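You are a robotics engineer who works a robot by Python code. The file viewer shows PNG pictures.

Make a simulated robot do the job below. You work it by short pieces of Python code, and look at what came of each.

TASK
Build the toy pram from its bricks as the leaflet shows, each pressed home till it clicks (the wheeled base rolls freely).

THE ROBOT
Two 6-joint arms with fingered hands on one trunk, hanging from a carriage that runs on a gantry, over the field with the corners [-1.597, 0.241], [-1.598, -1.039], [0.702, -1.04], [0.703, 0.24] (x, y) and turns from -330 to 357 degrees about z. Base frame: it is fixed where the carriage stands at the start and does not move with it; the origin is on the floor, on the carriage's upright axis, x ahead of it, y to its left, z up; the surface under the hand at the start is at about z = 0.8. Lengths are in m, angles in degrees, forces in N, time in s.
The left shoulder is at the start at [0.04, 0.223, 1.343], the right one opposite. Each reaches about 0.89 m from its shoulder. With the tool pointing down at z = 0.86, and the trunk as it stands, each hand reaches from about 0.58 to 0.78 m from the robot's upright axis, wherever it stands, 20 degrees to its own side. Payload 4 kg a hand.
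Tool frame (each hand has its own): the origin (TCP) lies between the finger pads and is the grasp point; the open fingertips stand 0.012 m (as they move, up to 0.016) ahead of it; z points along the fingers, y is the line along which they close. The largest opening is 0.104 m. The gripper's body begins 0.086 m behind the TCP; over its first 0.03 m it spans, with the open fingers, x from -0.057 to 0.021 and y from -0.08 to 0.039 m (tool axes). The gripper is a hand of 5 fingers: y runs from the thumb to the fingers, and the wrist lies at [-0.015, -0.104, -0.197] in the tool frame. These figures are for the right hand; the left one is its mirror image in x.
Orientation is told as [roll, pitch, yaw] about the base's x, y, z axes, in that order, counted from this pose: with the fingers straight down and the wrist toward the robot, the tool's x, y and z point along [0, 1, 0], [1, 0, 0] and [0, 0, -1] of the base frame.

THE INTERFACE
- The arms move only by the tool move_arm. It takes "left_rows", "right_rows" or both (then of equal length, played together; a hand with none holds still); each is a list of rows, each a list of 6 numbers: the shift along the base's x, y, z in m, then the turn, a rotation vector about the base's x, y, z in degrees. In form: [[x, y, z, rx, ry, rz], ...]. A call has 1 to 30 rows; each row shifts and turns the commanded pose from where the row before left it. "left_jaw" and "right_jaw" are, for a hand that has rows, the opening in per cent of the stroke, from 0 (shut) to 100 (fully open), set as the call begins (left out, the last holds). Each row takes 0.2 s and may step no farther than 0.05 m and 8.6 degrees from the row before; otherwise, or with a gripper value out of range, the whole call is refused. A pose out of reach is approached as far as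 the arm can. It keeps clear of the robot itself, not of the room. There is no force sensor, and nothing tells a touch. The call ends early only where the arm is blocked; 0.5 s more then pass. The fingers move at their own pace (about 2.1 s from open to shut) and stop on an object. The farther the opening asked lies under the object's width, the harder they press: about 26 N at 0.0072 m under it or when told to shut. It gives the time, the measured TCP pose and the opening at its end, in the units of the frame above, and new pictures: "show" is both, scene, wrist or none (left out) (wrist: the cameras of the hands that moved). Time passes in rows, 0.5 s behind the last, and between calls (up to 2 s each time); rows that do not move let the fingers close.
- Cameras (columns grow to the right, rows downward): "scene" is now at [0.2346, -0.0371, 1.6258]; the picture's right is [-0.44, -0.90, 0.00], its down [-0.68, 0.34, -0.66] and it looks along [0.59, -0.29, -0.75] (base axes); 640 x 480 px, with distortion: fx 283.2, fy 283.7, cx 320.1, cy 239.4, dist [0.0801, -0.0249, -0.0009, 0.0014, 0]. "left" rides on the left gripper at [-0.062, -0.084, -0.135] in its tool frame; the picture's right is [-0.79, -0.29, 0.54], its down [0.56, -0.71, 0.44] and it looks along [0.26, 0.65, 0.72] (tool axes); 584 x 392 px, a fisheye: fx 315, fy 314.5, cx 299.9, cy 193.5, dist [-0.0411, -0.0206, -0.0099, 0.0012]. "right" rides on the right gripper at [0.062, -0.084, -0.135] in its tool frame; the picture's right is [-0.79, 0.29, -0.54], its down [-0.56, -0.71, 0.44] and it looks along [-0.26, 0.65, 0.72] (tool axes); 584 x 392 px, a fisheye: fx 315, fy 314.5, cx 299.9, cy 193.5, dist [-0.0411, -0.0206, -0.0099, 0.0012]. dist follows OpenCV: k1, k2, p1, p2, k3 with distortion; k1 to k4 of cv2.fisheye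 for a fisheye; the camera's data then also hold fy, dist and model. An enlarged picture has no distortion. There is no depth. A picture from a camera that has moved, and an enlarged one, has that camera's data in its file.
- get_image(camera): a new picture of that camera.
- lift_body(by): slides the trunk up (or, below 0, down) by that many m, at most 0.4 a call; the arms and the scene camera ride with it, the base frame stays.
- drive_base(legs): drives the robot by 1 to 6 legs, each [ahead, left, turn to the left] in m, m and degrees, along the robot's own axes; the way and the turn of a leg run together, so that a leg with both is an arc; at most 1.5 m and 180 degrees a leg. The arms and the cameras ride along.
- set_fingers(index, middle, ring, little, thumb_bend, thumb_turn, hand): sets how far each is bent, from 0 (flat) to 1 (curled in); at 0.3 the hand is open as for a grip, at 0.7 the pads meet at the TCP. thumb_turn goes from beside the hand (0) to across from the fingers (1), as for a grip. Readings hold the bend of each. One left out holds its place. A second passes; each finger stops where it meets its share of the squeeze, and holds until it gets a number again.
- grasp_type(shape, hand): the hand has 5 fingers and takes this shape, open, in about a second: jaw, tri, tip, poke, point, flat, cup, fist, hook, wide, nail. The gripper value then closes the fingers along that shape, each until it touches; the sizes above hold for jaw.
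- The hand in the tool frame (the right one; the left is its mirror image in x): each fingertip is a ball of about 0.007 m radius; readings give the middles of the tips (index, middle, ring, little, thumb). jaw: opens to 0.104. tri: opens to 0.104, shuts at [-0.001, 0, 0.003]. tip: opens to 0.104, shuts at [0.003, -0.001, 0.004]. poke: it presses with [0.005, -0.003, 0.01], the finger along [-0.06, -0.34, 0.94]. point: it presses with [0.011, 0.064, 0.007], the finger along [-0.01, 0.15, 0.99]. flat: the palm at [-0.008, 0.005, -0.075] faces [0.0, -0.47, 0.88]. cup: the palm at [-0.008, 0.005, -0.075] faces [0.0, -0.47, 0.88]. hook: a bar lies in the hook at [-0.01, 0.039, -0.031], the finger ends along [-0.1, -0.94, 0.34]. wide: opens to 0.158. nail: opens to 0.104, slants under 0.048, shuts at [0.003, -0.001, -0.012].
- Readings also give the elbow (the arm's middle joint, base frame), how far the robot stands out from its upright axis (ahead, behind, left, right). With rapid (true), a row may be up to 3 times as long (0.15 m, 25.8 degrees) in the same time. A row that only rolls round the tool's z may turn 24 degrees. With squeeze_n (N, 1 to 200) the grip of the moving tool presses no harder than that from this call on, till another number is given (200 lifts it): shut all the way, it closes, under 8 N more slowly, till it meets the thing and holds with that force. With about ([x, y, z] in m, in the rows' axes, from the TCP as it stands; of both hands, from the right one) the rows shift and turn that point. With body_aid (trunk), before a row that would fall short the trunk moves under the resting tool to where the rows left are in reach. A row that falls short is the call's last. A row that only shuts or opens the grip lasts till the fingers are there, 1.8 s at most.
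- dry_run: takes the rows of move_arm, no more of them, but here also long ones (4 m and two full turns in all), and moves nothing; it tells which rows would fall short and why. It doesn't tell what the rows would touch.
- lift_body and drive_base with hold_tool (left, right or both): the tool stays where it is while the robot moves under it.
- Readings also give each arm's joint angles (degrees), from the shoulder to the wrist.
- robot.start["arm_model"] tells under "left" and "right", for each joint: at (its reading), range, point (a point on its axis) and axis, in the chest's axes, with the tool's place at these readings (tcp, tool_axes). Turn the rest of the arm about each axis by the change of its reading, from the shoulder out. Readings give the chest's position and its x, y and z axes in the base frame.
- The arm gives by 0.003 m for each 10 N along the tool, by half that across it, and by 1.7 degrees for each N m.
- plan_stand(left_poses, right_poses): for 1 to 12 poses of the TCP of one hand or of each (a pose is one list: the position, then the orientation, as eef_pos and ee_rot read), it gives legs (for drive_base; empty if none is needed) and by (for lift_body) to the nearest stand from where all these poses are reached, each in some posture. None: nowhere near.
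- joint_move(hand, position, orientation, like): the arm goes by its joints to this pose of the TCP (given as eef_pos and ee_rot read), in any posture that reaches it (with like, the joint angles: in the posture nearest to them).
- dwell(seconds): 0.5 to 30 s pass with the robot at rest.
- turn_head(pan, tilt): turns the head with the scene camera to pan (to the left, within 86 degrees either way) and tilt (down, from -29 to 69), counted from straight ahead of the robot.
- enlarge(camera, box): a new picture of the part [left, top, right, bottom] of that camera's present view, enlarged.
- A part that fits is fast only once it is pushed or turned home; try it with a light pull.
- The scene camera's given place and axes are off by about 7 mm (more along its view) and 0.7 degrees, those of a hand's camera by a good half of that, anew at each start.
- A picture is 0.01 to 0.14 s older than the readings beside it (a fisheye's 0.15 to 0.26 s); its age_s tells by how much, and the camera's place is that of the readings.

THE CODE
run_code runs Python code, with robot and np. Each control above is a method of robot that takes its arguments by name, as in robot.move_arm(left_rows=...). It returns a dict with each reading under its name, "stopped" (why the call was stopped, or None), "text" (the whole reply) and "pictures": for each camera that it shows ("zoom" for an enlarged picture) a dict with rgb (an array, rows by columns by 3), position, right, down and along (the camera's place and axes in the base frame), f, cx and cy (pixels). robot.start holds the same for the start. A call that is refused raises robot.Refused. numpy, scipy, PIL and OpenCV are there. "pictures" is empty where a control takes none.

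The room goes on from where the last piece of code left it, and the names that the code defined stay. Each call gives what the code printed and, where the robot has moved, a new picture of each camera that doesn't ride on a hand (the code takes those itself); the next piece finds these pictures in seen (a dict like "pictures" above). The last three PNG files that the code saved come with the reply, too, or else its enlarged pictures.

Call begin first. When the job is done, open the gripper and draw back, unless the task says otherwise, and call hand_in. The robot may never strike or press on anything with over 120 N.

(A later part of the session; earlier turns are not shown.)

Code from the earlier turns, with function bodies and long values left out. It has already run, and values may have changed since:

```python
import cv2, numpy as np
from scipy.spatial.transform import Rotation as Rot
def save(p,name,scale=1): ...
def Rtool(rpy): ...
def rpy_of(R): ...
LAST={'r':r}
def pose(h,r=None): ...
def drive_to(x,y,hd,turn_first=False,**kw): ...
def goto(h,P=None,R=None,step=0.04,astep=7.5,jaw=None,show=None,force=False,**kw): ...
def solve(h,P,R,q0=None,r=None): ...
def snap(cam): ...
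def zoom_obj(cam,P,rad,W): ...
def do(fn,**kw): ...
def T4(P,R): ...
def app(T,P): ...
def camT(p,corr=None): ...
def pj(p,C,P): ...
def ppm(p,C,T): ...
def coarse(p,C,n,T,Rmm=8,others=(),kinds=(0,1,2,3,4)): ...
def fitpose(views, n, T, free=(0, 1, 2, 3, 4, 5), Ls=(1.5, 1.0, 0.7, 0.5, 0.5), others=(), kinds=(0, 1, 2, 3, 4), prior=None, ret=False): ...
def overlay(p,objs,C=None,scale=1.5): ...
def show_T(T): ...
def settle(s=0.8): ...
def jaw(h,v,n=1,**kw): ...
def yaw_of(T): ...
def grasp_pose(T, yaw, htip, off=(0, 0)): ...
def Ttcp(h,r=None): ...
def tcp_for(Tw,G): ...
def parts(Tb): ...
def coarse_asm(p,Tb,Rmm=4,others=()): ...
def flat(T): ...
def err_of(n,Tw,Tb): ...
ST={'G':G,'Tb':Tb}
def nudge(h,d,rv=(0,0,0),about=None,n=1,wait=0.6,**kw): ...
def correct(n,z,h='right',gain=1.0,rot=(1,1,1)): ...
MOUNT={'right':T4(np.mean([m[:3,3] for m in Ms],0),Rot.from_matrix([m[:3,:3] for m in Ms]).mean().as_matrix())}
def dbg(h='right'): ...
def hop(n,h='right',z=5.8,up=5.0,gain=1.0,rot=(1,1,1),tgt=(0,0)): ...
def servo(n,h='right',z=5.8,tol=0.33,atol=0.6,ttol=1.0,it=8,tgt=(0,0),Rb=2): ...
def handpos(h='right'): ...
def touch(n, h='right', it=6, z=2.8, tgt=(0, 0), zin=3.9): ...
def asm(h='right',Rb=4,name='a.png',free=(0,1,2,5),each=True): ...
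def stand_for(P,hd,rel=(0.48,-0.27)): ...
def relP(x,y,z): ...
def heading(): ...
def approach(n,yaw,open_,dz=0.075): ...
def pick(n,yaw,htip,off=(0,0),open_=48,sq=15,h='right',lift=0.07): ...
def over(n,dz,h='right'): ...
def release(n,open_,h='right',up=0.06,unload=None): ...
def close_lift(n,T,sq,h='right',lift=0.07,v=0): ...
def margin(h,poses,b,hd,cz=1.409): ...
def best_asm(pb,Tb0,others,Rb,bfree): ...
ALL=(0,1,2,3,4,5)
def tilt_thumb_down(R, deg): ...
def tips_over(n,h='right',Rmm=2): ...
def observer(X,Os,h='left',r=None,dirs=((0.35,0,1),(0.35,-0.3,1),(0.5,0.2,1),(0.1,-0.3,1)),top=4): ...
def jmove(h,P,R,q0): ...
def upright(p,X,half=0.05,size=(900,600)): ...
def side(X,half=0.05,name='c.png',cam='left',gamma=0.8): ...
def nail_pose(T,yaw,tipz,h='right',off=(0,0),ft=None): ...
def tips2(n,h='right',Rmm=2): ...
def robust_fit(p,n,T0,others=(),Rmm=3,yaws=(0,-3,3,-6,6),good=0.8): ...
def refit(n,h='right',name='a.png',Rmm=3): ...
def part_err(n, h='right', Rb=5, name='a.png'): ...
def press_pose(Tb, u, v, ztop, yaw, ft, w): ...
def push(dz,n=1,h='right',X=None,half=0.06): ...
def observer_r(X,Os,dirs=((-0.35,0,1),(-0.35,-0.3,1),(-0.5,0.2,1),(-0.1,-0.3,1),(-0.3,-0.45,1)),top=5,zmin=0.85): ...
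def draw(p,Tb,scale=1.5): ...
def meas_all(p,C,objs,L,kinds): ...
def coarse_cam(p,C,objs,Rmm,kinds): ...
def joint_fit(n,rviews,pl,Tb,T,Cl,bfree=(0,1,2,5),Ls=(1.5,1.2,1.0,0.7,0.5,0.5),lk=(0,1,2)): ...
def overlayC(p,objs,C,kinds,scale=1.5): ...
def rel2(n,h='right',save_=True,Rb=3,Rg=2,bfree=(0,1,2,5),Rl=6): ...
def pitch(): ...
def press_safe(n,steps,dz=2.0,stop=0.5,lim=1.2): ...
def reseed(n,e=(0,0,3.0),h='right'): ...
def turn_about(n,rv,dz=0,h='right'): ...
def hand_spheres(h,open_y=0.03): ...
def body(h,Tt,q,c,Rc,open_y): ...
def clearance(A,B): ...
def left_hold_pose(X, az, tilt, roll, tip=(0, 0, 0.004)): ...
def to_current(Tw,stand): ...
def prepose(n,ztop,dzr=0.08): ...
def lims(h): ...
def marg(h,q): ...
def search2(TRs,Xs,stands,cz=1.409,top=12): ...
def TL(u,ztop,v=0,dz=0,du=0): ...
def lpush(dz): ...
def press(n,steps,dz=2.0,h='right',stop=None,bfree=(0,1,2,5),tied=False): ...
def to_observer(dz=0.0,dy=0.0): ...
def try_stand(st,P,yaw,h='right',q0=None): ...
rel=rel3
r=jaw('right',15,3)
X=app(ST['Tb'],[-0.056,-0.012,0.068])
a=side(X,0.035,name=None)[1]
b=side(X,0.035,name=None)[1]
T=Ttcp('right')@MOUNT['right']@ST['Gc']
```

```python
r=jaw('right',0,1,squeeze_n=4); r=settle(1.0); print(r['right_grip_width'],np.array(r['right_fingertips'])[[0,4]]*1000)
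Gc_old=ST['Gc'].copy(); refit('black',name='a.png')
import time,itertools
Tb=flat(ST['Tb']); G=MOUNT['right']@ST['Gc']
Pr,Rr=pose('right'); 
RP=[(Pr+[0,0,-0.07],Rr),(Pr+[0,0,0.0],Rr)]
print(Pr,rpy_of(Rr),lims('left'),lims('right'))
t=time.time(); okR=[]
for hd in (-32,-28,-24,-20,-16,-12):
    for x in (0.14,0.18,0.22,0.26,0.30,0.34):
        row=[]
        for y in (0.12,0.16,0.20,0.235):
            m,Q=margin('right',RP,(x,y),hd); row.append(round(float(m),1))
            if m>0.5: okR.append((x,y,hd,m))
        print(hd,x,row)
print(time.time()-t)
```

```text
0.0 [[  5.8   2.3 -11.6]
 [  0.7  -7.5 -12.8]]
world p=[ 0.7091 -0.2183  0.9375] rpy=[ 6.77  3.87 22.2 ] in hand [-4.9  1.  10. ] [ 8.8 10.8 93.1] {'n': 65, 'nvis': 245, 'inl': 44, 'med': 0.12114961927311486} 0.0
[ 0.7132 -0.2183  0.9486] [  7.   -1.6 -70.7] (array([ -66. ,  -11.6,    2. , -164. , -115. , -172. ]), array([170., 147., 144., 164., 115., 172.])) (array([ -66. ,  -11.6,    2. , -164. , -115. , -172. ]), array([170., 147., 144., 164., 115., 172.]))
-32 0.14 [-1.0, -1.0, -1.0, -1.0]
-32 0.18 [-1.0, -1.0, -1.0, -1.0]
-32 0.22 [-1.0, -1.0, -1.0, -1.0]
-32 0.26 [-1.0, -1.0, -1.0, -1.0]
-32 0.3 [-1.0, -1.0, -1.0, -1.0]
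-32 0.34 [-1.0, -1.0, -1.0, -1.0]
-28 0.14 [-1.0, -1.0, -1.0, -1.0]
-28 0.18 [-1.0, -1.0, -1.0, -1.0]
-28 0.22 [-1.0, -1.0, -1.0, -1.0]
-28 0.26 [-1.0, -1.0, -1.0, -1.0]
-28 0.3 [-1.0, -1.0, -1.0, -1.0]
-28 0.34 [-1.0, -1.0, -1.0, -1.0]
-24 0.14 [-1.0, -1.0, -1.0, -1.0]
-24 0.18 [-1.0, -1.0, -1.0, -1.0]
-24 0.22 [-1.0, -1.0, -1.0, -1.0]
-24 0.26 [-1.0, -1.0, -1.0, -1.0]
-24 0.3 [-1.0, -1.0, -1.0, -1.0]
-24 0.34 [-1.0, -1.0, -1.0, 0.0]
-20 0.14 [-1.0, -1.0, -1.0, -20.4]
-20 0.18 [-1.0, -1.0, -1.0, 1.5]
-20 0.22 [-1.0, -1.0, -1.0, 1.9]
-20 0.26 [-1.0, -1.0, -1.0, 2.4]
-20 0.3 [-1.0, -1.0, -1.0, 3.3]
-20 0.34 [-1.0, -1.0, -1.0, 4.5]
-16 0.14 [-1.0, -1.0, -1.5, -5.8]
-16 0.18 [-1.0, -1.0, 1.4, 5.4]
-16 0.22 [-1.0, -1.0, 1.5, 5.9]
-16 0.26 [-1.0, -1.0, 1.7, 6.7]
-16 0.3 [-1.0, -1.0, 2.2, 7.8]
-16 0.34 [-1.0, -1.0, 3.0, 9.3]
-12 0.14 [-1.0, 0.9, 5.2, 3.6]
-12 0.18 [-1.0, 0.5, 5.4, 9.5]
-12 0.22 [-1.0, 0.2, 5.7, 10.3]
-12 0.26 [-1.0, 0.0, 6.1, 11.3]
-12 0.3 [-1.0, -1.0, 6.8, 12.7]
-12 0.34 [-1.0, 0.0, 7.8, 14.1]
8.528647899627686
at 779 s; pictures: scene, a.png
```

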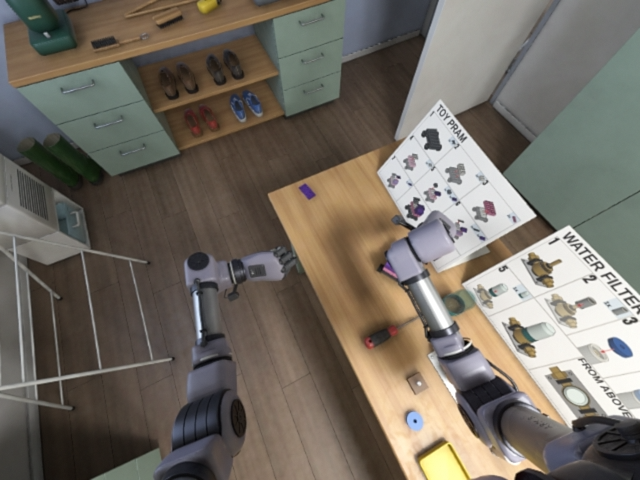

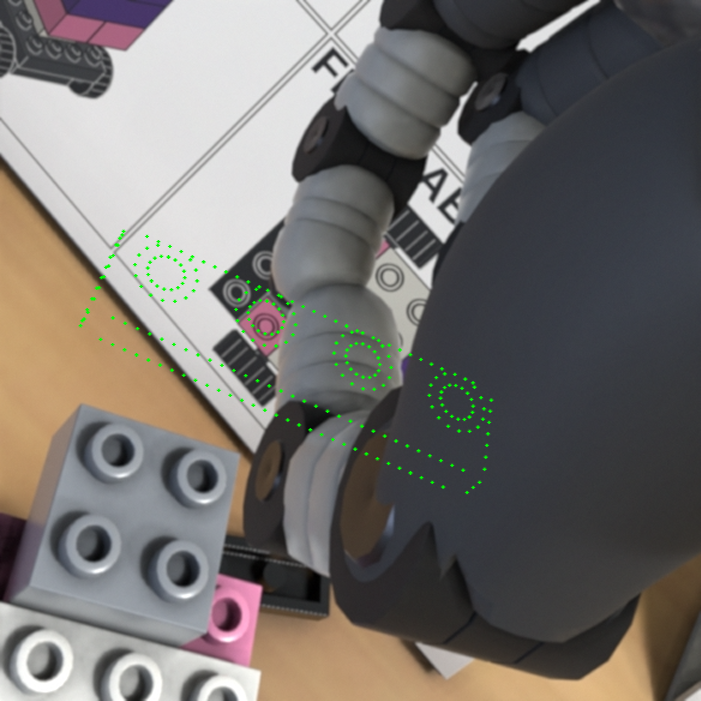

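```python
jaw('right',45,1)
goto('right',pose('right')[0]+[0,0,0.03],[0,0,-70]); settle()
asm(Rb=6,each=False,name='b.png')
X=app(ST['Tb'],[-0.06,0.02,-0.02])
p=zoom_obj('right',X,0.09,snap('right')); a=p['rgb']
pl,b=side(X,0.09,name=None)
save(a,'a.png'); save(b,'c.png')
```

```text
asm p=[ 0.6858 -0.1627  0.8289] rpy=[  0.     0.   119.08] {'n': 1265, 'inl': 1025, 'med': 0.09}
at 782 s; pictures: scene, b.png, a.png, c.png
```

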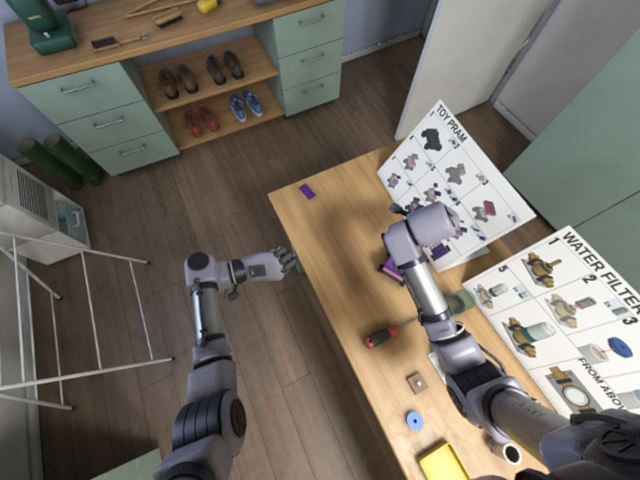

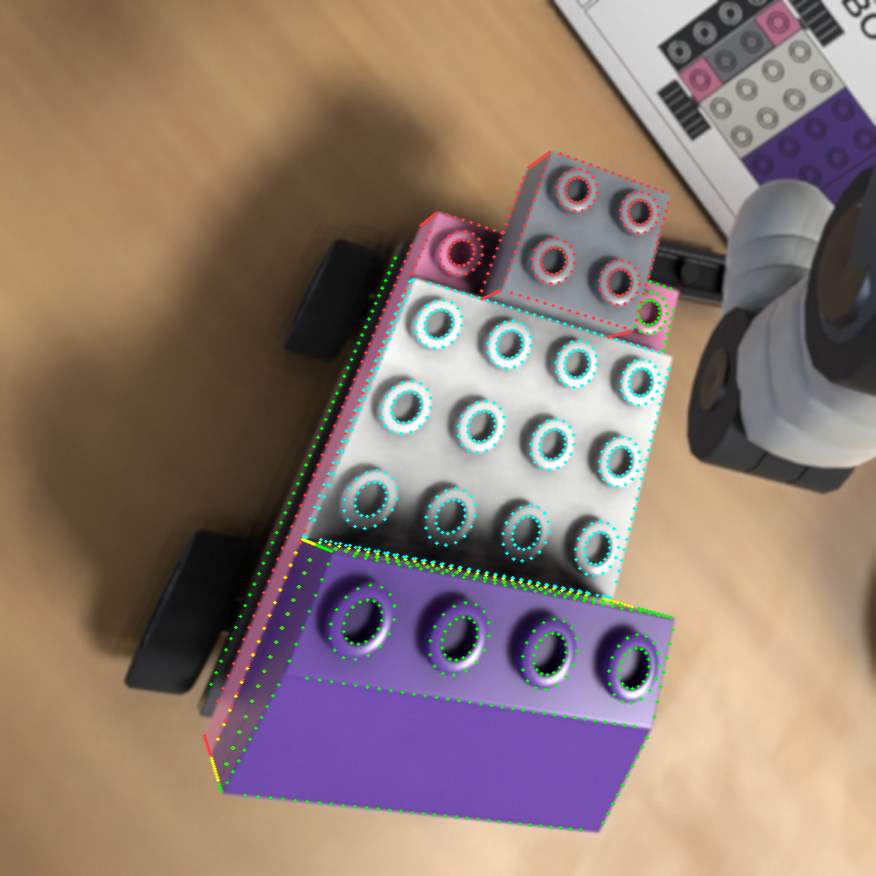

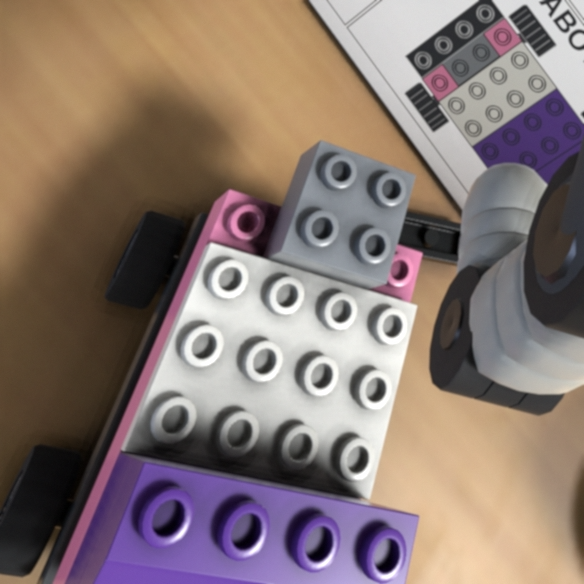

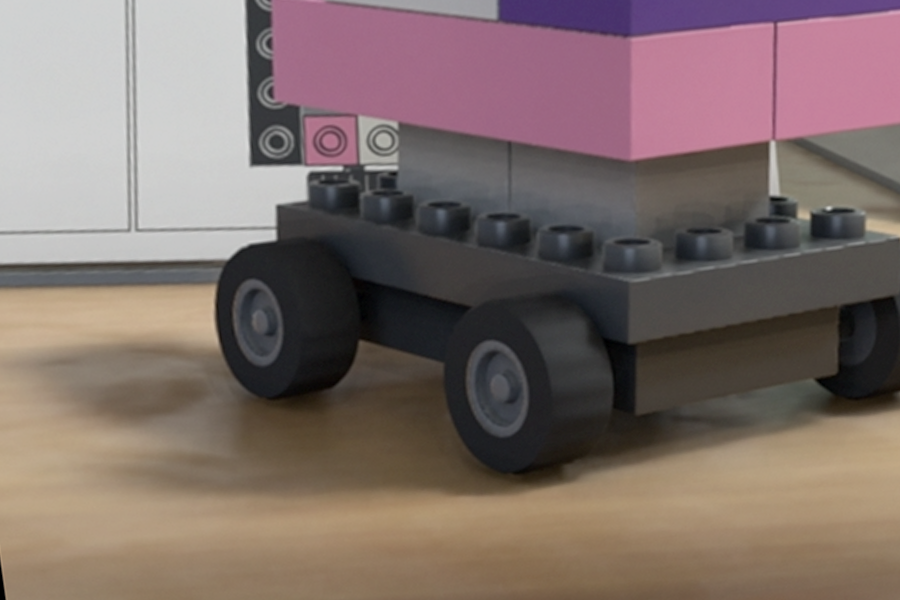

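```python
goto('right',[0.70,-0.19,0.99],[0,0,-70]); goto('right',[0.68,-0.215,0.97],[0,0,20]); settle()
X=app(ST['Tb'],[-0.075,0.02,-0.02]); W=snap('right')
p=zoom_obj('right',X,0.09,W); save(p['rgb'],'a.png'); save(W['rgb'],'b.png'); print(X,p['position'])
```

```text
[ 0.7048 -0.238   0.8089] [ 0.5821 -0.1844  1.1062]
at 786 s; pictures: scene, a.png, b.png
```

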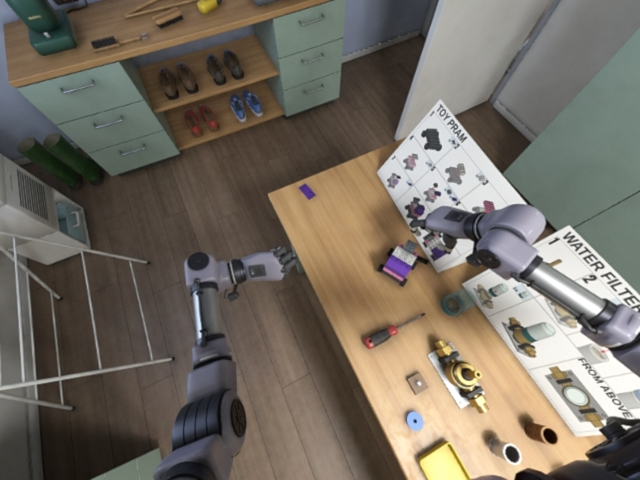

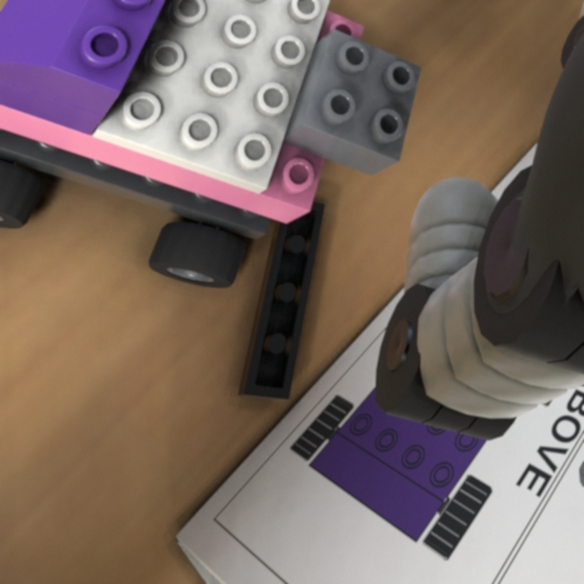

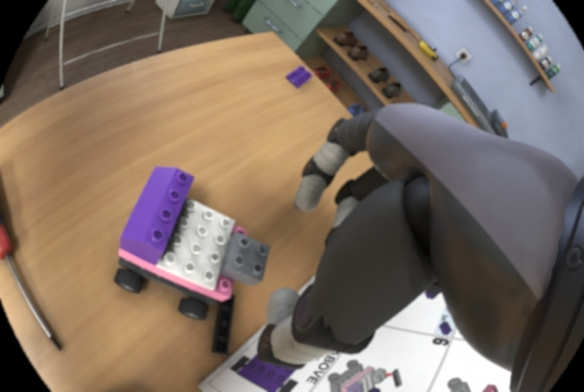

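```python
def bp(p,uv,z):
    C=camT(p); d=C[:3,:3]@np.array([(uv[0]-p['cx'])/p['f'],(uv[1]-p['cy'])/p['f'],1]); return C[:3,3]+d*(z-C[2,3])/d[2]
ZT=0.8025
c=[bp(p,uv,ZT+0.0109) for uv in [(240,393),(289,397),(325,203)]]; print(np.array(c),np.linalg.norm(c[1]-c[0]),np.linalg.norm(c[2]-c[1]))
print('leaflet edge',[bp(p,uv,ZT+0.003).round(4) for uv in [(177,540),(300,400),(405,288),(535,143)]])
ctr=0.5*(c[0]+c[2]); ax=c[2]-c[1]; yawb=np.degrees(np.arctan2(ax[1],ax[0])); print(ctr,yawb)
Tu=T4(ctr,Rot.from_euler('xyz',[180,0,yawb],degrees=True).as_matrix())
asm(Rb=6,each=False,name=None)
Tu,i=fitpose([p],'black',Tu,free=(0,1,5),Ls=(2,1.5,1,0.7,0.5),others=parts(ST['Tb'])); print(show_T(Tu),i)
print('in pram frame',(np.linalg.inv(ST['Tb'])@Tu)[:3,3]*1000)
save(overlay(p,[('black',Tu)]+parts(ST['Tb'])),'a.png')
```

```text
[[ 0.6511 -0.2525  0.8134]
 [ 0.661  -0.2658  0.8134]
 [ 0.7125 -0.2296  0.8134]] 0.01655067573219678 0.06294814964330966
leaflet edge [array([ 0.6156, -0.269 ,  0.8055]), array([ 0.6649, -0.2715,  0.8055]), array([ 0.7179, -0.2763,  0.8055]), array([ 0.8101, -0.2825,  0.8055])]
[ 0.6818 -0.241   0.8134] 35.06794907147046
asm p=[ 0.6866 -0.1619  0.8283] rpy=[  0.     0.   119.01] {'n': 1144, 'inl': 880, 'med': 0.11}
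p=[ 0.6822 -0.2414  0.8134] rpy=[180.     0.    35.26] {'n': 106, 'nvis': 108, 'inl': 83, 'med': 0.10492977642345126}
in pram frame [-67.4225  42.4321 -14.8845]
at 786 s; pictures: a.png
```

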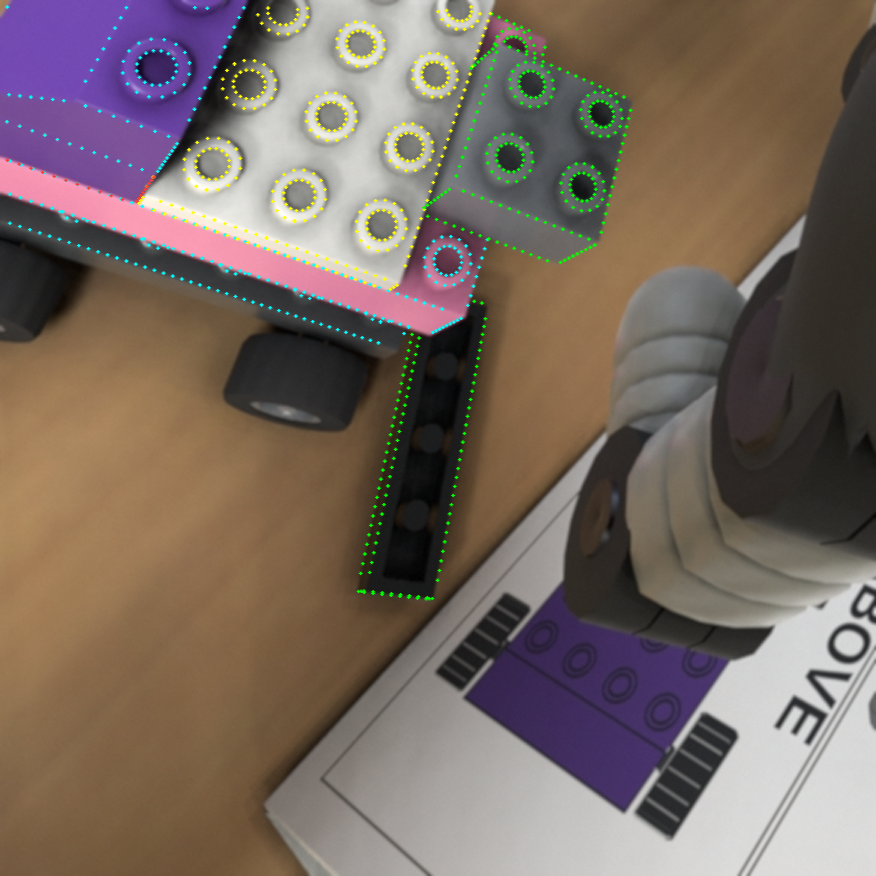

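```python
TU=Tu.copy()
S_=snap('scene'); ps=zoom_obj('scene',[0.62,-0.08,0.81],0.2,S_); 
im=np.array(ps['rgb']).copy(); C=camT(ps)
Tb=flat(ST['Tb'])
for d,col in ((0,(0,255,0)),(0.10,(255,255,0))):
    q=pj(ps,C,app(Tb,np.array([[u+d,v,-0.026] for u,v in [(-0.064,-0.052),(0.048,-0.052),(0.048,0.052),(-0.064,0.052)]]))).astype(np.int32)
    cv2.polylines(im,[q],True,col,1)
for x in np.arange(0.45,0.86,0.05):
    for y in np.arange(-0.25,0.11,0.05):
        q=pj(ps,C,np.array([[x,y,ZT]]))[0]; cv2.circle(im,(int(q[0]),int(q[1])),2,(255,255,255),-1)
        if abs(x-0.5)<1e-3 or abs(y-0.1)<1e-3: cv2.putText(im,f'{x:.2f},{y:.2f}',(int(q[0]),int(q[1])),0,0.35,(255,255,255))
save(cv2.resize(im,None,fx=1.6,fy=1.6),'a.png')
for d in (0,0.10):
    P,R=grasp_pose(Tb,119-90,0.056,(0.028+d,0)); print(P,solve('right',P,R)[:2])
```

```text
[ 0.673  -0.1362  0.8878] (array([-14.7585,  27.2372, 111.3583,  42.1135, -60.5791, -26.7276]), np.float64(1.3330775741495203e-08))
[ 0.6245 -0.0488  0.8878] (array([-22.3169,   9.7269, 121.9304,  26.8005, -66.4925, -29.8719]), np.float64(5.2689839204031555e-06))
at 786 s; pictures: a.png
```

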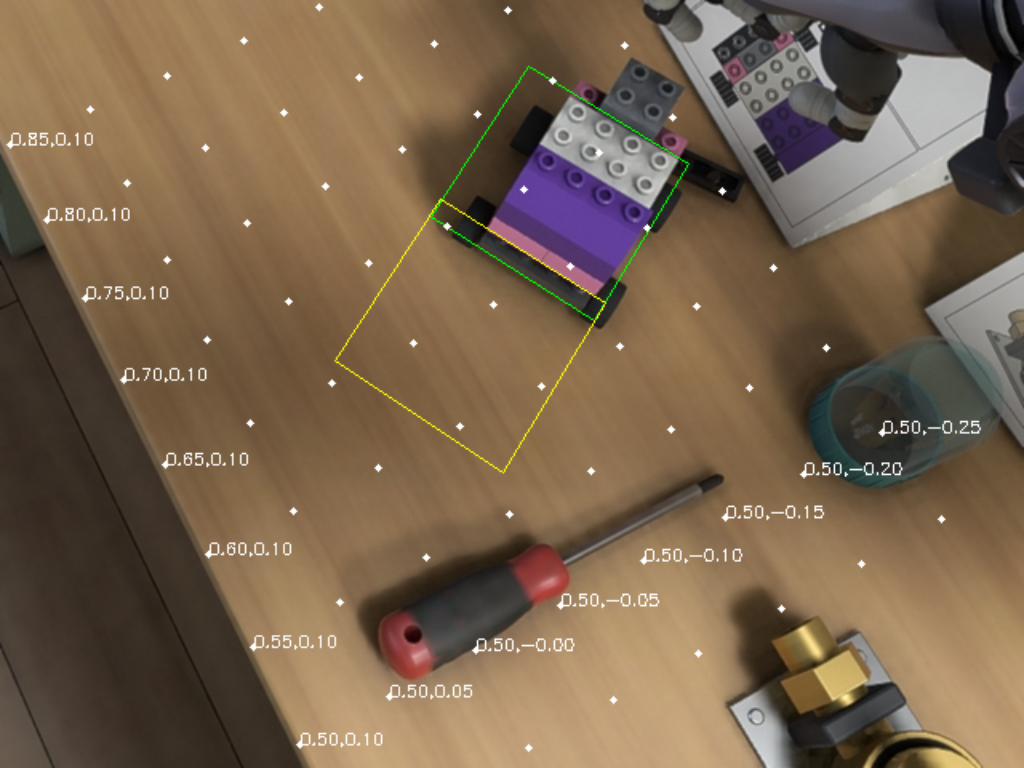

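```python
goto('right',[0.675,-0.15,0.985],[0,0,29]); do('grasp_type',shape='tri',hand='right'); jaw('right',85,2,squeeze_n=6); settle(0.5)
Tb=asm(Rb=5,each=False,name=None)
P,R=grasp_pose(Tb,yaw_of(Tb)-90,0.058,(0.031,0.0018))
goto('right',P+[0,0,0.05],R); goto('right',P,R,step=0.012); settle(0.5)
print(np.array(LAST['r']['right_fingertips'])*1000)
side(app(Tb,[0.02,0,0.05]),0.08)
```

```text
asm p=[ 0.685  -0.1625  0.8289] rpy=[  0.     0.   118.95] {'n': 930, 'inl': 716, 'med': 0.107}
[[  9.8  50.8   4.1]
 [ -9.7  51.7   3.9]
 [-26.   -6.9 -55.2]
 [-41.7  -9.3 -62.4]
 [ -0.1 -52.6   2.8]]
at 792 s; pictures: scene, c.png
```

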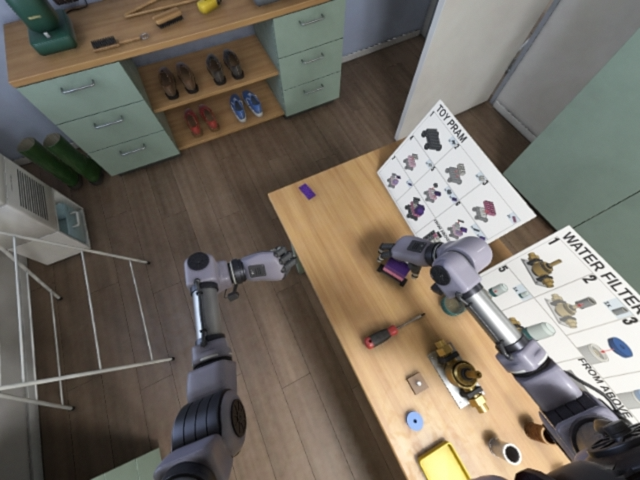

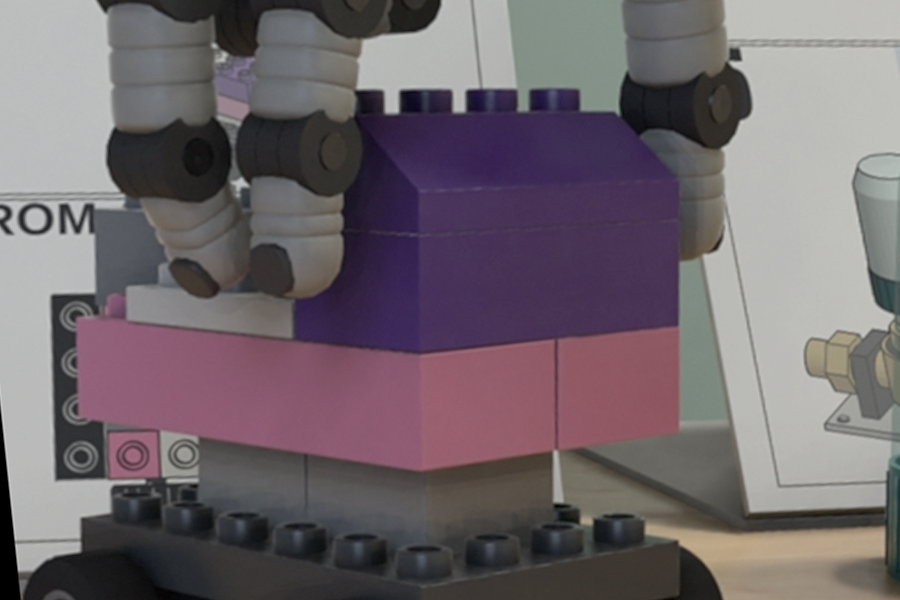

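```python
r=jaw('right',0,1,squeeze_n=6); r=settle(0.8); print(r['right_grip_width'],np.array(r['right_fingertips'])[[0,1,4]]*1000)
Tb=flat(ST['Tb']); u=Tb[:3,0]
do('move_arm',right_rows=[[float(u[0]*s),float(u[1]*s),0,0,0,0] for s in [0.002,0.004]+[0.007]*12+[0.003,0.002]]); settle(0.8)
jaw('right',80,1); jaw('right',80,3)
goto('right',pose('right')[0]+[0,0,0.085],step=0.012); settle()
ST['Tb']=Tb@T4([0.095,0,0],0)
asm(Rb=8,each=False,name='a.png')
```

```text
0.0594 [[  8.2  35.2   4. ]
 [-10.7  34.7   4.6]
 [ -0.3 -38.3   3.1]]
asm p=[ 0.6398 -0.0791  0.8292] rpy=[  0.     0.   119.13] {'n': 764, 'inl': 549, 'med': 0.126}
at 804 s; pictures: scene, a.png
```

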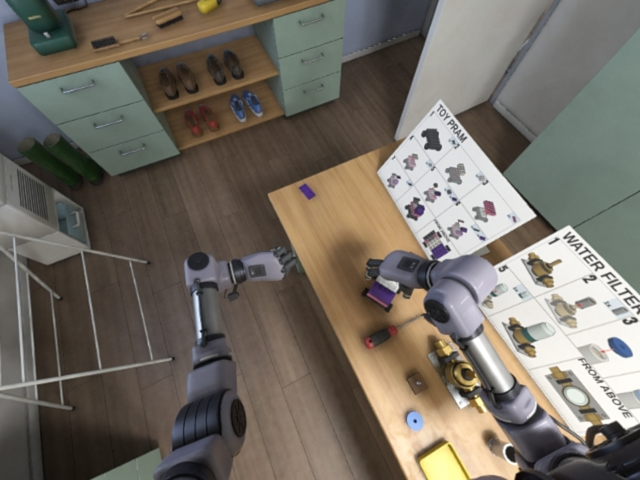

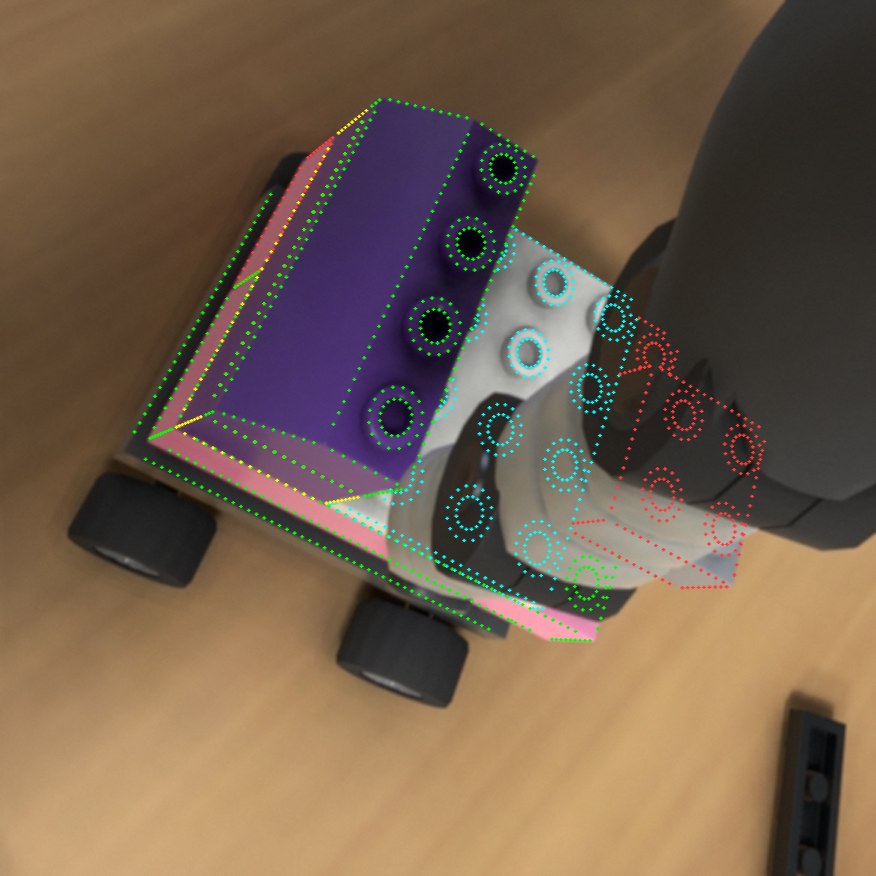

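```python
do('grasp_type',shape='tip',hand='right'); r=jaw('right',62,5,squeeze_n=6); settle(0.5); FT64=np.array(LAST['r']['right_fingertips']); print(FT64*1000,LAST['r']['right_grip_width'])
def gframe(ft):
    a,b=ft[0],ft[4]; y=(a-b)/np.linalg.norm(a-b); z=np.array([0,0,1.]); z=z-y*(z@y); z/=np.linalg.norm(z); return T4(0.5*(a+b),np.c_[np.cross(y,z),y,z])
def pinch_pose(X,psi,tilt,ft):
    # pinch axis (thumb to index) along yaw psi; tilt>0 leans the hand to its index side (tool +x)
    Rg=Rtool([0,0,psi])@Rot.from_euler('y',-tilt,degrees=True).as_matrix()
    T=T4(np.array(X,float),Rg)@np.linalg.inv(gframe(ft)); return T[:3,3],T[:3,:3]
def hand_spheres(ft):
    a,b=ft[0],ft[4]
    S=[(a,0.007),(b,0.007),(a+[0,0.008,-0.02],0.010),([0.011,max(0.045,a[1]+0.01),-0.045],0.011),([0.012,0.028,-0.088],0.013),
       (b+[0,-0.012,-0.022],0.011),([0,min(-0.05,b[1]-0.012),-0.055],0.015),([0,-0.058,-0.10],0.024),
       ([-0.01,0.030,-0.042],0.010),([-0.03,0.028,-0.047],0.010),([-0.048,0.022,-0.058],0.010),([-0.045,0.02,-0.095],0.014),([-0.04,-0.03,-0.12],0.02),
       (ft[1],0.009),(ft[2],0.009),(ft[3],0.009),([-0.01,0.008,-0.035],0.009),([-0.028,0.006,-0.042],0.009),([-0.045,0.002,-0.051],0.009),
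       ([-0.015,-0.104,-0.197],0.05),([0.062,-0.084,-0.135],0.022)]
    return np.array([s[0] for s in S],float),np.array([s[1] for s in S])
def clear(P,R,ft):
    c,rad=hand_spheres(ft); w=c@R.T+P
    tab=np.where(w[:,1]-rad<0.12,w[:,2]-0.80-rad,1); lf=np.where((w[:,0]>0.6)&(w[:,2]<1.08),(w-[0.665,-0.2715,0.803])@[0.06,0.855,0.515]-rad,1)
    q=app(np.linalg.inv(ST['Tb']),w); pr=np.full(len(w),1.)
    for lo,hi in (([-0.064,-0.016,-0.03],[-0.032,0.016,0.069]),([0.016,-0.032,0],[0.048,0.032,0.088]),([-0.048,-0.032,0],[0.048,0.032,0.056]),([-0.048,-0.052,-0.03],[0.048,0.052,0.011])):
        pr=np.minimum(pr,np.linalg.norm(np.maximum(np.maximum(lo-q,q-hi),0),axis=1)-rad)
    return {k:(round(float(v[2:].min()*1000)),int(v[2:].argmin()+2)) for k,v in (('table',tab),('leaflet',lf),('pram',pr))}
for t in (65,60,55,50,-20,-25,-30,-35):
    print(t,clear(*pinch_pose([0.92,-0.05,0.8078],0,t,FT64),FT64),rpy_of(pinch_pose([0.92,-0.05,0.8078],0,t,FT64)[1]).round(1))
for psi in (-10,0,10,20,30):
    poses=[pinch_pose([0.92,-0.01,z],psi,t,FT64) for t,z in ((60,0.85),(60,0.808),(15,0.85),(-30,0.808))]
    best=[]
    for hd in (0,10,20,30,40):
        for rx in (0.45,0.52,0.6):
            for ry in (-0.2,-0.28,-0.35,-0.42):
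                b=stand_for([0.92,-0.01],hd,(rx,ry))
                if b[1]>0.236 or b[0]>0.69: continue
                m,Q=margin('right',poses,b,hd); best.append((round(float(m),1),hd,b.round(3),Q))
    best.sort(key=lambda a:-a[0]); print(psi,best[0])
```

```text
[[  9.1  37.6   3.9]
 [ -9.3  -3.2 -46.3]
 [-26.5  -6.5 -55.8]
 [-42.   -9.1 -61.6]
 [  0.2 -40.8   2.7]] 0.0656
65 {'table': (-16, 20), 'leaflet': (215, 5), 'pram': (162, 5)} [-64.8  -6.2  -2. ]
60 {'table': (-3, 20), 'leaflet': (215, 5), 'pram': (162, 5)} [-59.8  -6.   -2.5]
55 {'table': (8, 5), 'leaflet': (215, 5), 'pram': (161, 5)} [-54.8  -5.8  -3. ]
50 {'table': (10, 5), 'leaflet': (215, 5), 'pram': (158, 19)} [-49.8  -5.5  -3.5]
-20 {'table': (16, 2), 'leaflet': (156, 10), 'pram': (109, 19)} [20.   1.4 -6.4]
-25 {'table': (16, 2), 'leaflet': (150, 10), 'pram': (105, 19)} [24.9  1.9 -6.2]
-30 {'table': (15, 2), 'leaflet': (144, 11), 'pram': (103, 19)} [29.9  2.5 -6. ]
-35 {'table': (14, 2), 'leaflet': (129, 19), 'pram': (101, 19)} [34.9  3.  -5.8]
-10 (-1.0, 0, array([0.47, 0.19]), None)
0 (4.5, 20, array([0.353, 0.231]), [array([  8.,  -1.,  54., -81., -64.,  46.]), array([ 12.,  -0.,  39., -86., -62.,  58.]), array([ -2.,  10.,  87., -23., -56.,  33.]), array([ -7.,  28.,  80.,  47., -32.,  20.])])
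10 (12.2, 20, array([0.353, 0.231]), [array([  2.,   1.,  61., -83., -54.,  43.]), array([  6.,   1.,  48., -90., -53.,  55.]), array([ -4.,  12.,  89., -16., -52.,  22.]), array([ -3.,  31.,  76.,  62., -38.,   1.])])
20 (14.6, 20, array([0.353, 0.231]), [array([ -3.,   3.,  67., -85., -45.,  42.]), array([  0.,   4.,  55., -93., -44.,  55.]), array([ -6.,  15.,  92.,  -7., -48.,  11.]), array([  2.,  32.,  70.,  73., -45., -15.])])
30 (18.0, 20, array([0.353, 0.231]), [array([ -8.,   6.,  71., -87., -35.,  43.]), array([ -4.,   7.,  59., -98., -35.,  58.]), array([ -7.,  18.,  93.,   4., -46.,  -2.]), array([  8.,  33.,  61.,  78., -54., -29.])])
at 808 s; pictures: scene
```

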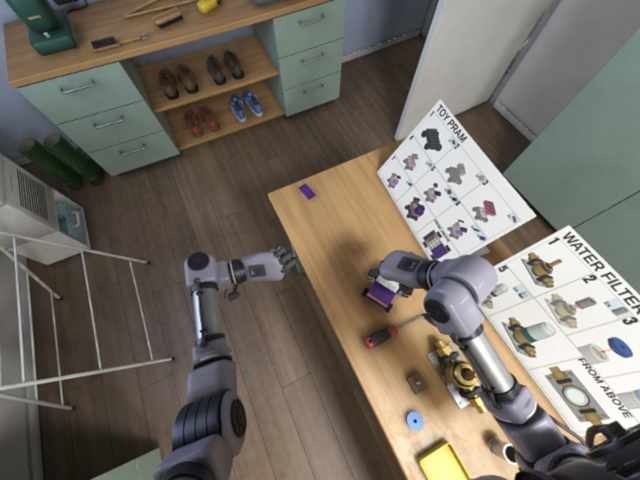

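```python
r=jaw('right',27,5); settle(0.5); FT27=np.array(LAST['r']['right_fingertips']); print(FT27[[0,4]]*1000)
BIAS=np.array([0,0.0018,-0.0025])
def locate_gen(T,Rmm=5,free=(0,1,5),name='a.png',h='right',rad=0.05):
    p=zoom_obj(h,app(T,[0,0,0.003]),rad,snap(h)); T0=T.copy()
    T=coarse(p,camT(p),'black',T,Rmm); o=camT(p)[:3,3]; T[:3,3]=o+(T[:3,3]-o)*(T0[2,3]-o[2])/(T[2,3]-o[2])
    T,i=fitpose([p],'black',T,free=free,Ls=(2,1.5,1,0.7,0.5)); print(show_T(T),i)
    if name: save(overlay(p,[('black',T)],scale=1.2),name)
    return T,p
X=app(TU,[0.006,0,0.0032]); X[2]=0.8082
P,R=pinch_pose(X,35.3-90,0,FT27); print(P,rpy_of(R),clear(P,R,FT27),solve('right',P,R)[:2])
goto('right',[0.67,-0.17,0.99],rpy_of(R)); goto('right',P+[0,0,0.10],R); goto('right',P+[0,0,0.04],R,step=0.015); settle()
TU,p=locate_gen(TU)
side(app(TU,[0,0,-0.04]),0.09)
```

```text
[[  7.   19.6   4.5]
 [ -0.4 -21.8   2.8]]
[ 0.6845 -0.2402  0.8119] [  0.4075  -2.2786 -64.8424] {'table': (19, 2), 'leaflet': (14, 2), 'pram': (19, 7)} (array([ -5.2331,   9.9725,  81.3536, -28.6007, -59.9736,  74.8014]), np.float64(6.880221510864182e-08))
p=[ 0.6823 -0.2423  0.8134] rpy=[180.    0.   34.7] {'n': 81, 'nvis': 123, 'inl': 72, 'med': 0.07591788446255704}
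at 817 s; pictures: scene, a.png, c.png
```

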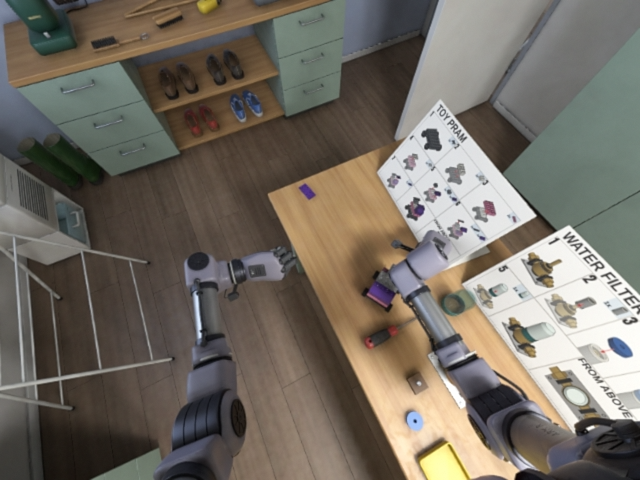

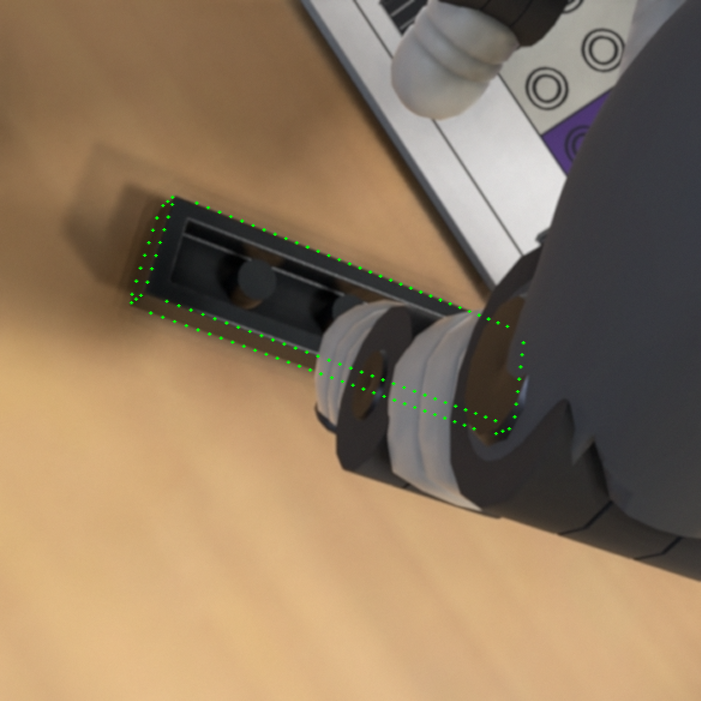

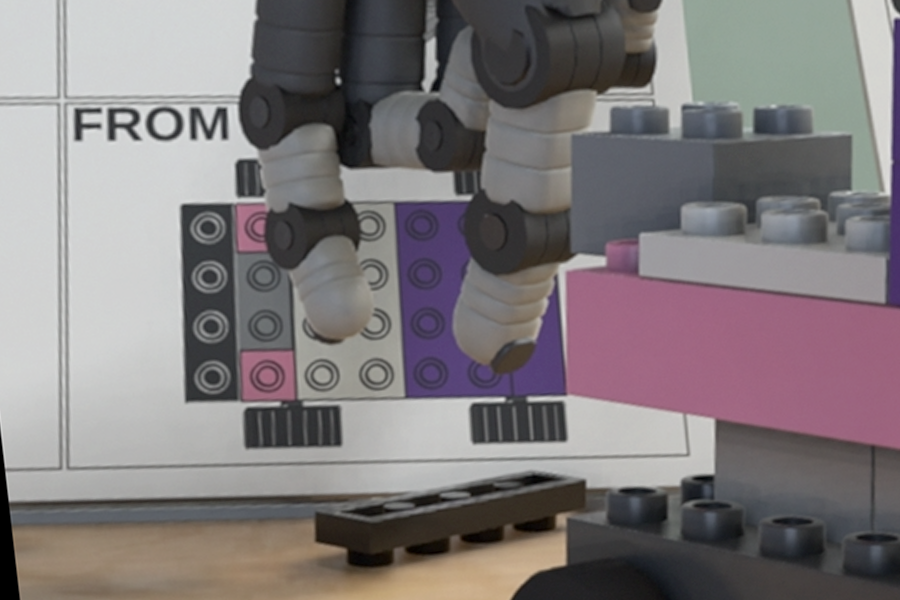

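```python
X=app(TU,[0.004,0,0.0032])-R@BIAS; X[2]=0.8085
P,R=pinch_pose(X,yaw_of(TU)-90,0,FT27)
goto('right',P+[0,0,0.012],R,step=0.008); goto('right',P,R,step=0.004); settle()
print((pose('right')[0]-P)*1000,np.array(LAST['r']['right_fingertips'])[[0,4]]*1000)
TU,p=locate_gen(TU,Rmm=3,free=(0,1,2,5))
Tt=Ttcp('right'); Tt[:3,3]+=Tt[:3,:3]@BIAS; print('tips in plate',app(np.linalg.inv(TU)@Tt,np.array(LAST['r']['right_fingertips'])[[0,4]])*1000)
side(app(TU,[0,0,-0.02]),0.07)
```

```text
[-1.6681 -1.4355  1.0327] [[  7.   19.6   4.5]
 [ -0.4 -21.8   2.8]]
p=[ 0.6823 -0.2442  0.8112] rpy=[180.     0.    34.93] {'n': 80, 'nvis': 123, 'inl': 59, 'med': 0.05381161731038939}
tips in plate [[  2.7606  19.7417  -0.8905]
 [  2.8978 -22.3485  -0.9354]]
at 820 s; pictures: scene, a.png, c.png
```

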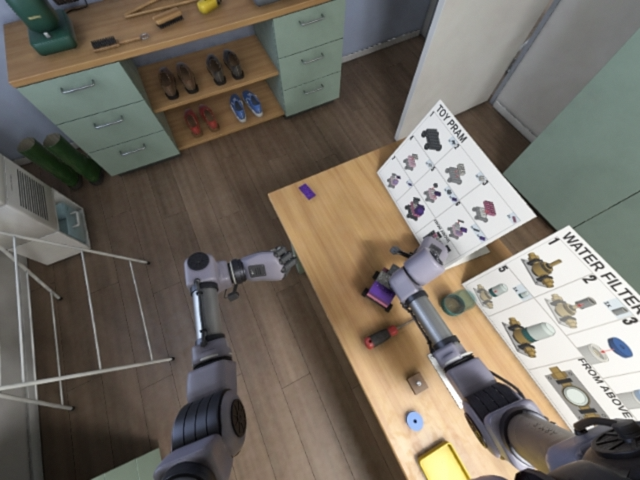

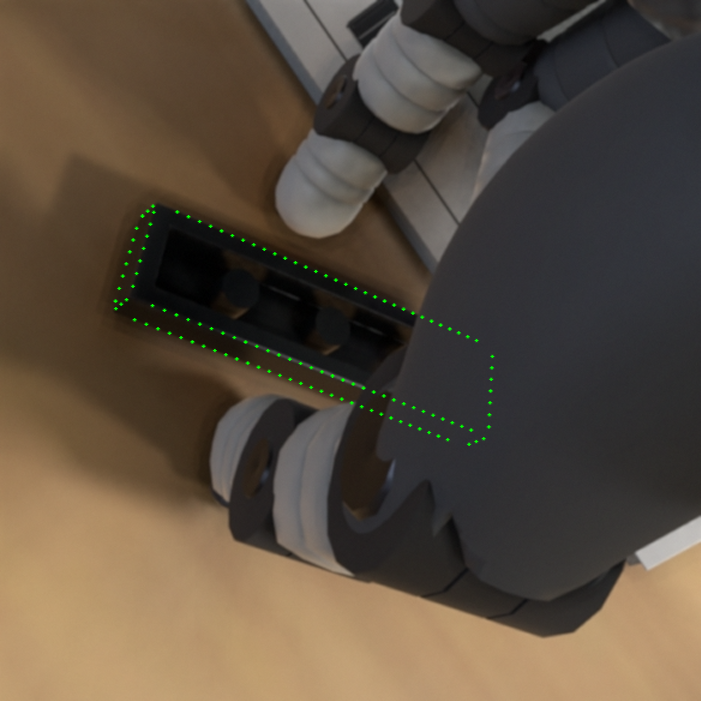

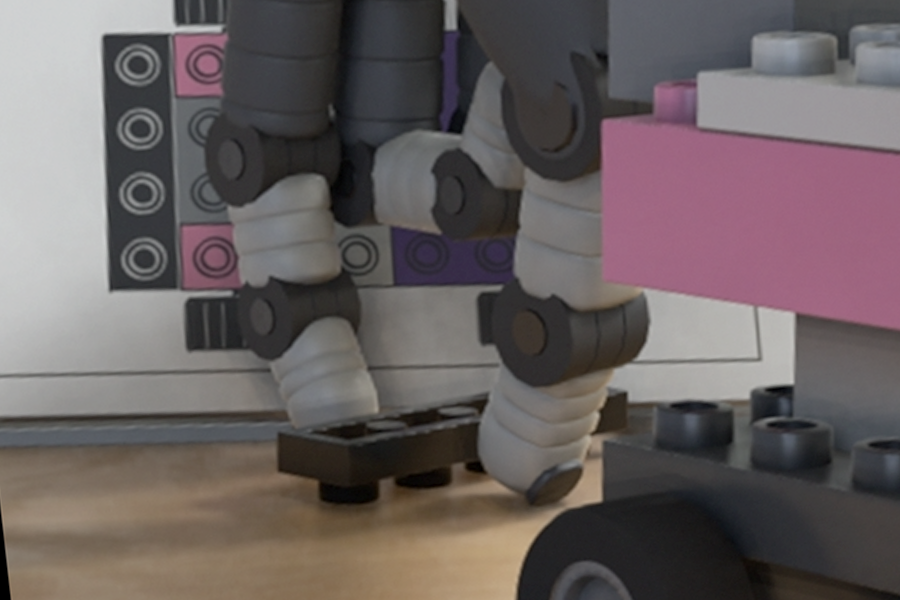

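```python
nudge('right',[0,0,-0.0015]); print(pose('right')[0], app(Ttcp('right'),np.array(LAST['r']['right_fingertips'])[[0,4]]))
r=jaw('right',0,1,squeeze_n=4); r=settle(0.8); print(r['right_grip_width'],np.array(r['right_fingertips'])[[0,4]]*1000)
a=side(app(TU,[0,0,-0.01]),0.06,name=None)[1]
goto('right',pose('right')[0]+[0,0.004,0.008],step=0.004); r=settle(0.5); print(r['right_grip_width'])
b=side(app(TU,[0,0,-0.01]),0.06,name=None)[1]; save(np.vstack([a[100:500],b[100:500]]),'c.png')
```

```text
[ 0.6805 -0.242   0.8125] [[ 0.6951 -0.257   0.8087]
 [ 0.6721 -0.2225  0.8094]]
0.0044 [[  5.8   6.7   5.9]
 [ -0.8 -18.4   3.6]]
0.0041
at 825 s; pictures: scene, c.png
```

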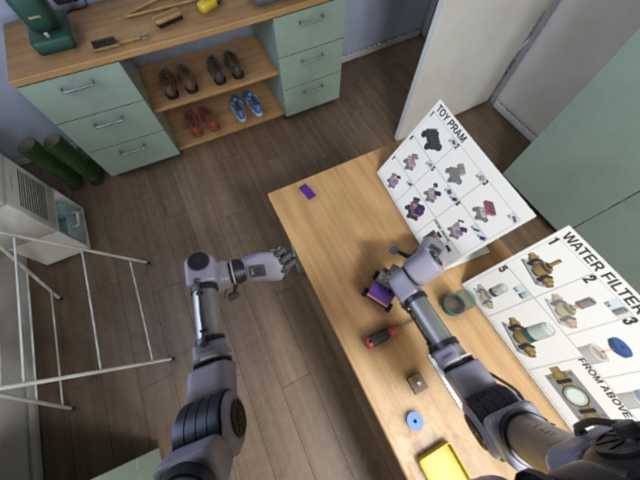

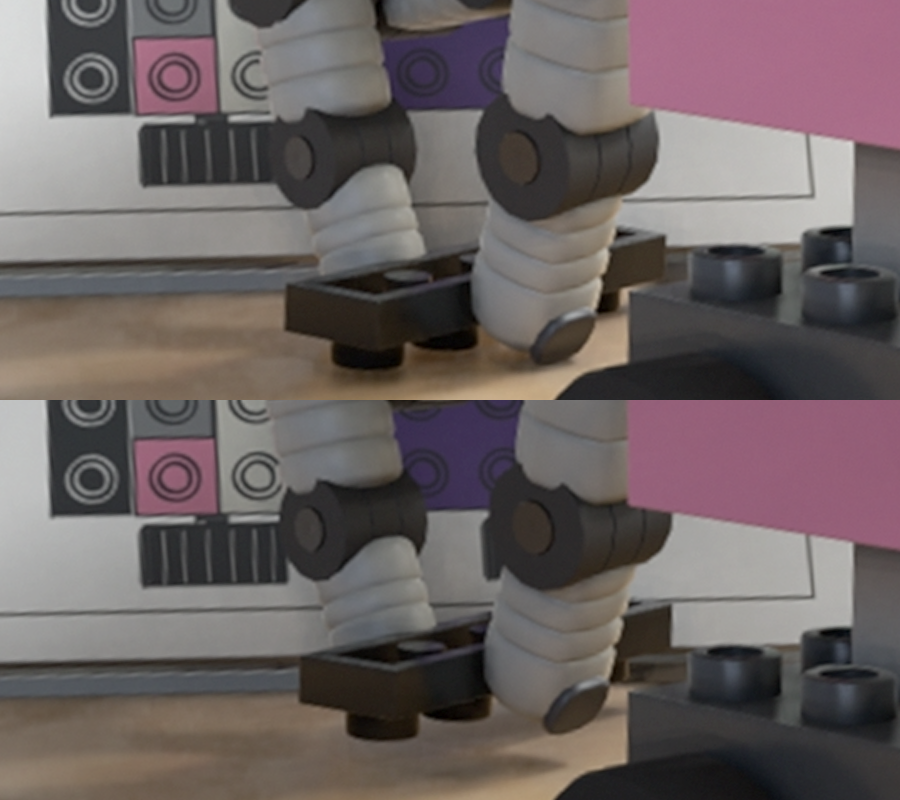

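```python
P0,R0_=pose('right')
goto('right',P0+[0.02,0.015,0.006],step=0.008); goto('right',[0.785,-0.205,P0[2]+0.006],step=0.012); r=settle(0.5); print(r['right_grip_width'])
r=drive_to(0.36,0.229,10); print(r['robot x, y, heading'],r['stopped'],pose('right')[0],r['right_grip_width'])
ft=np.array(LAST['r']['right_fingertips']); print(ft[[0,4]]*1000)
X=app(Ttcp('right'),0.5*(ft[0]+ft[4])); p=zoom_obj('right',X,0.05,snap('right')); save(p['rgb'],'a.png'); side(X,0.06)
```

```text
0.0033
[0.3595, 0.2267, 10.5] None [ 0.927  -0.0685  0.8219] 0.0033
[[  5.9   7.1   5.1]
 [ -0.9 -17.8   4.2]]
at 831 s; pictures: scene, a.png, c.png
```

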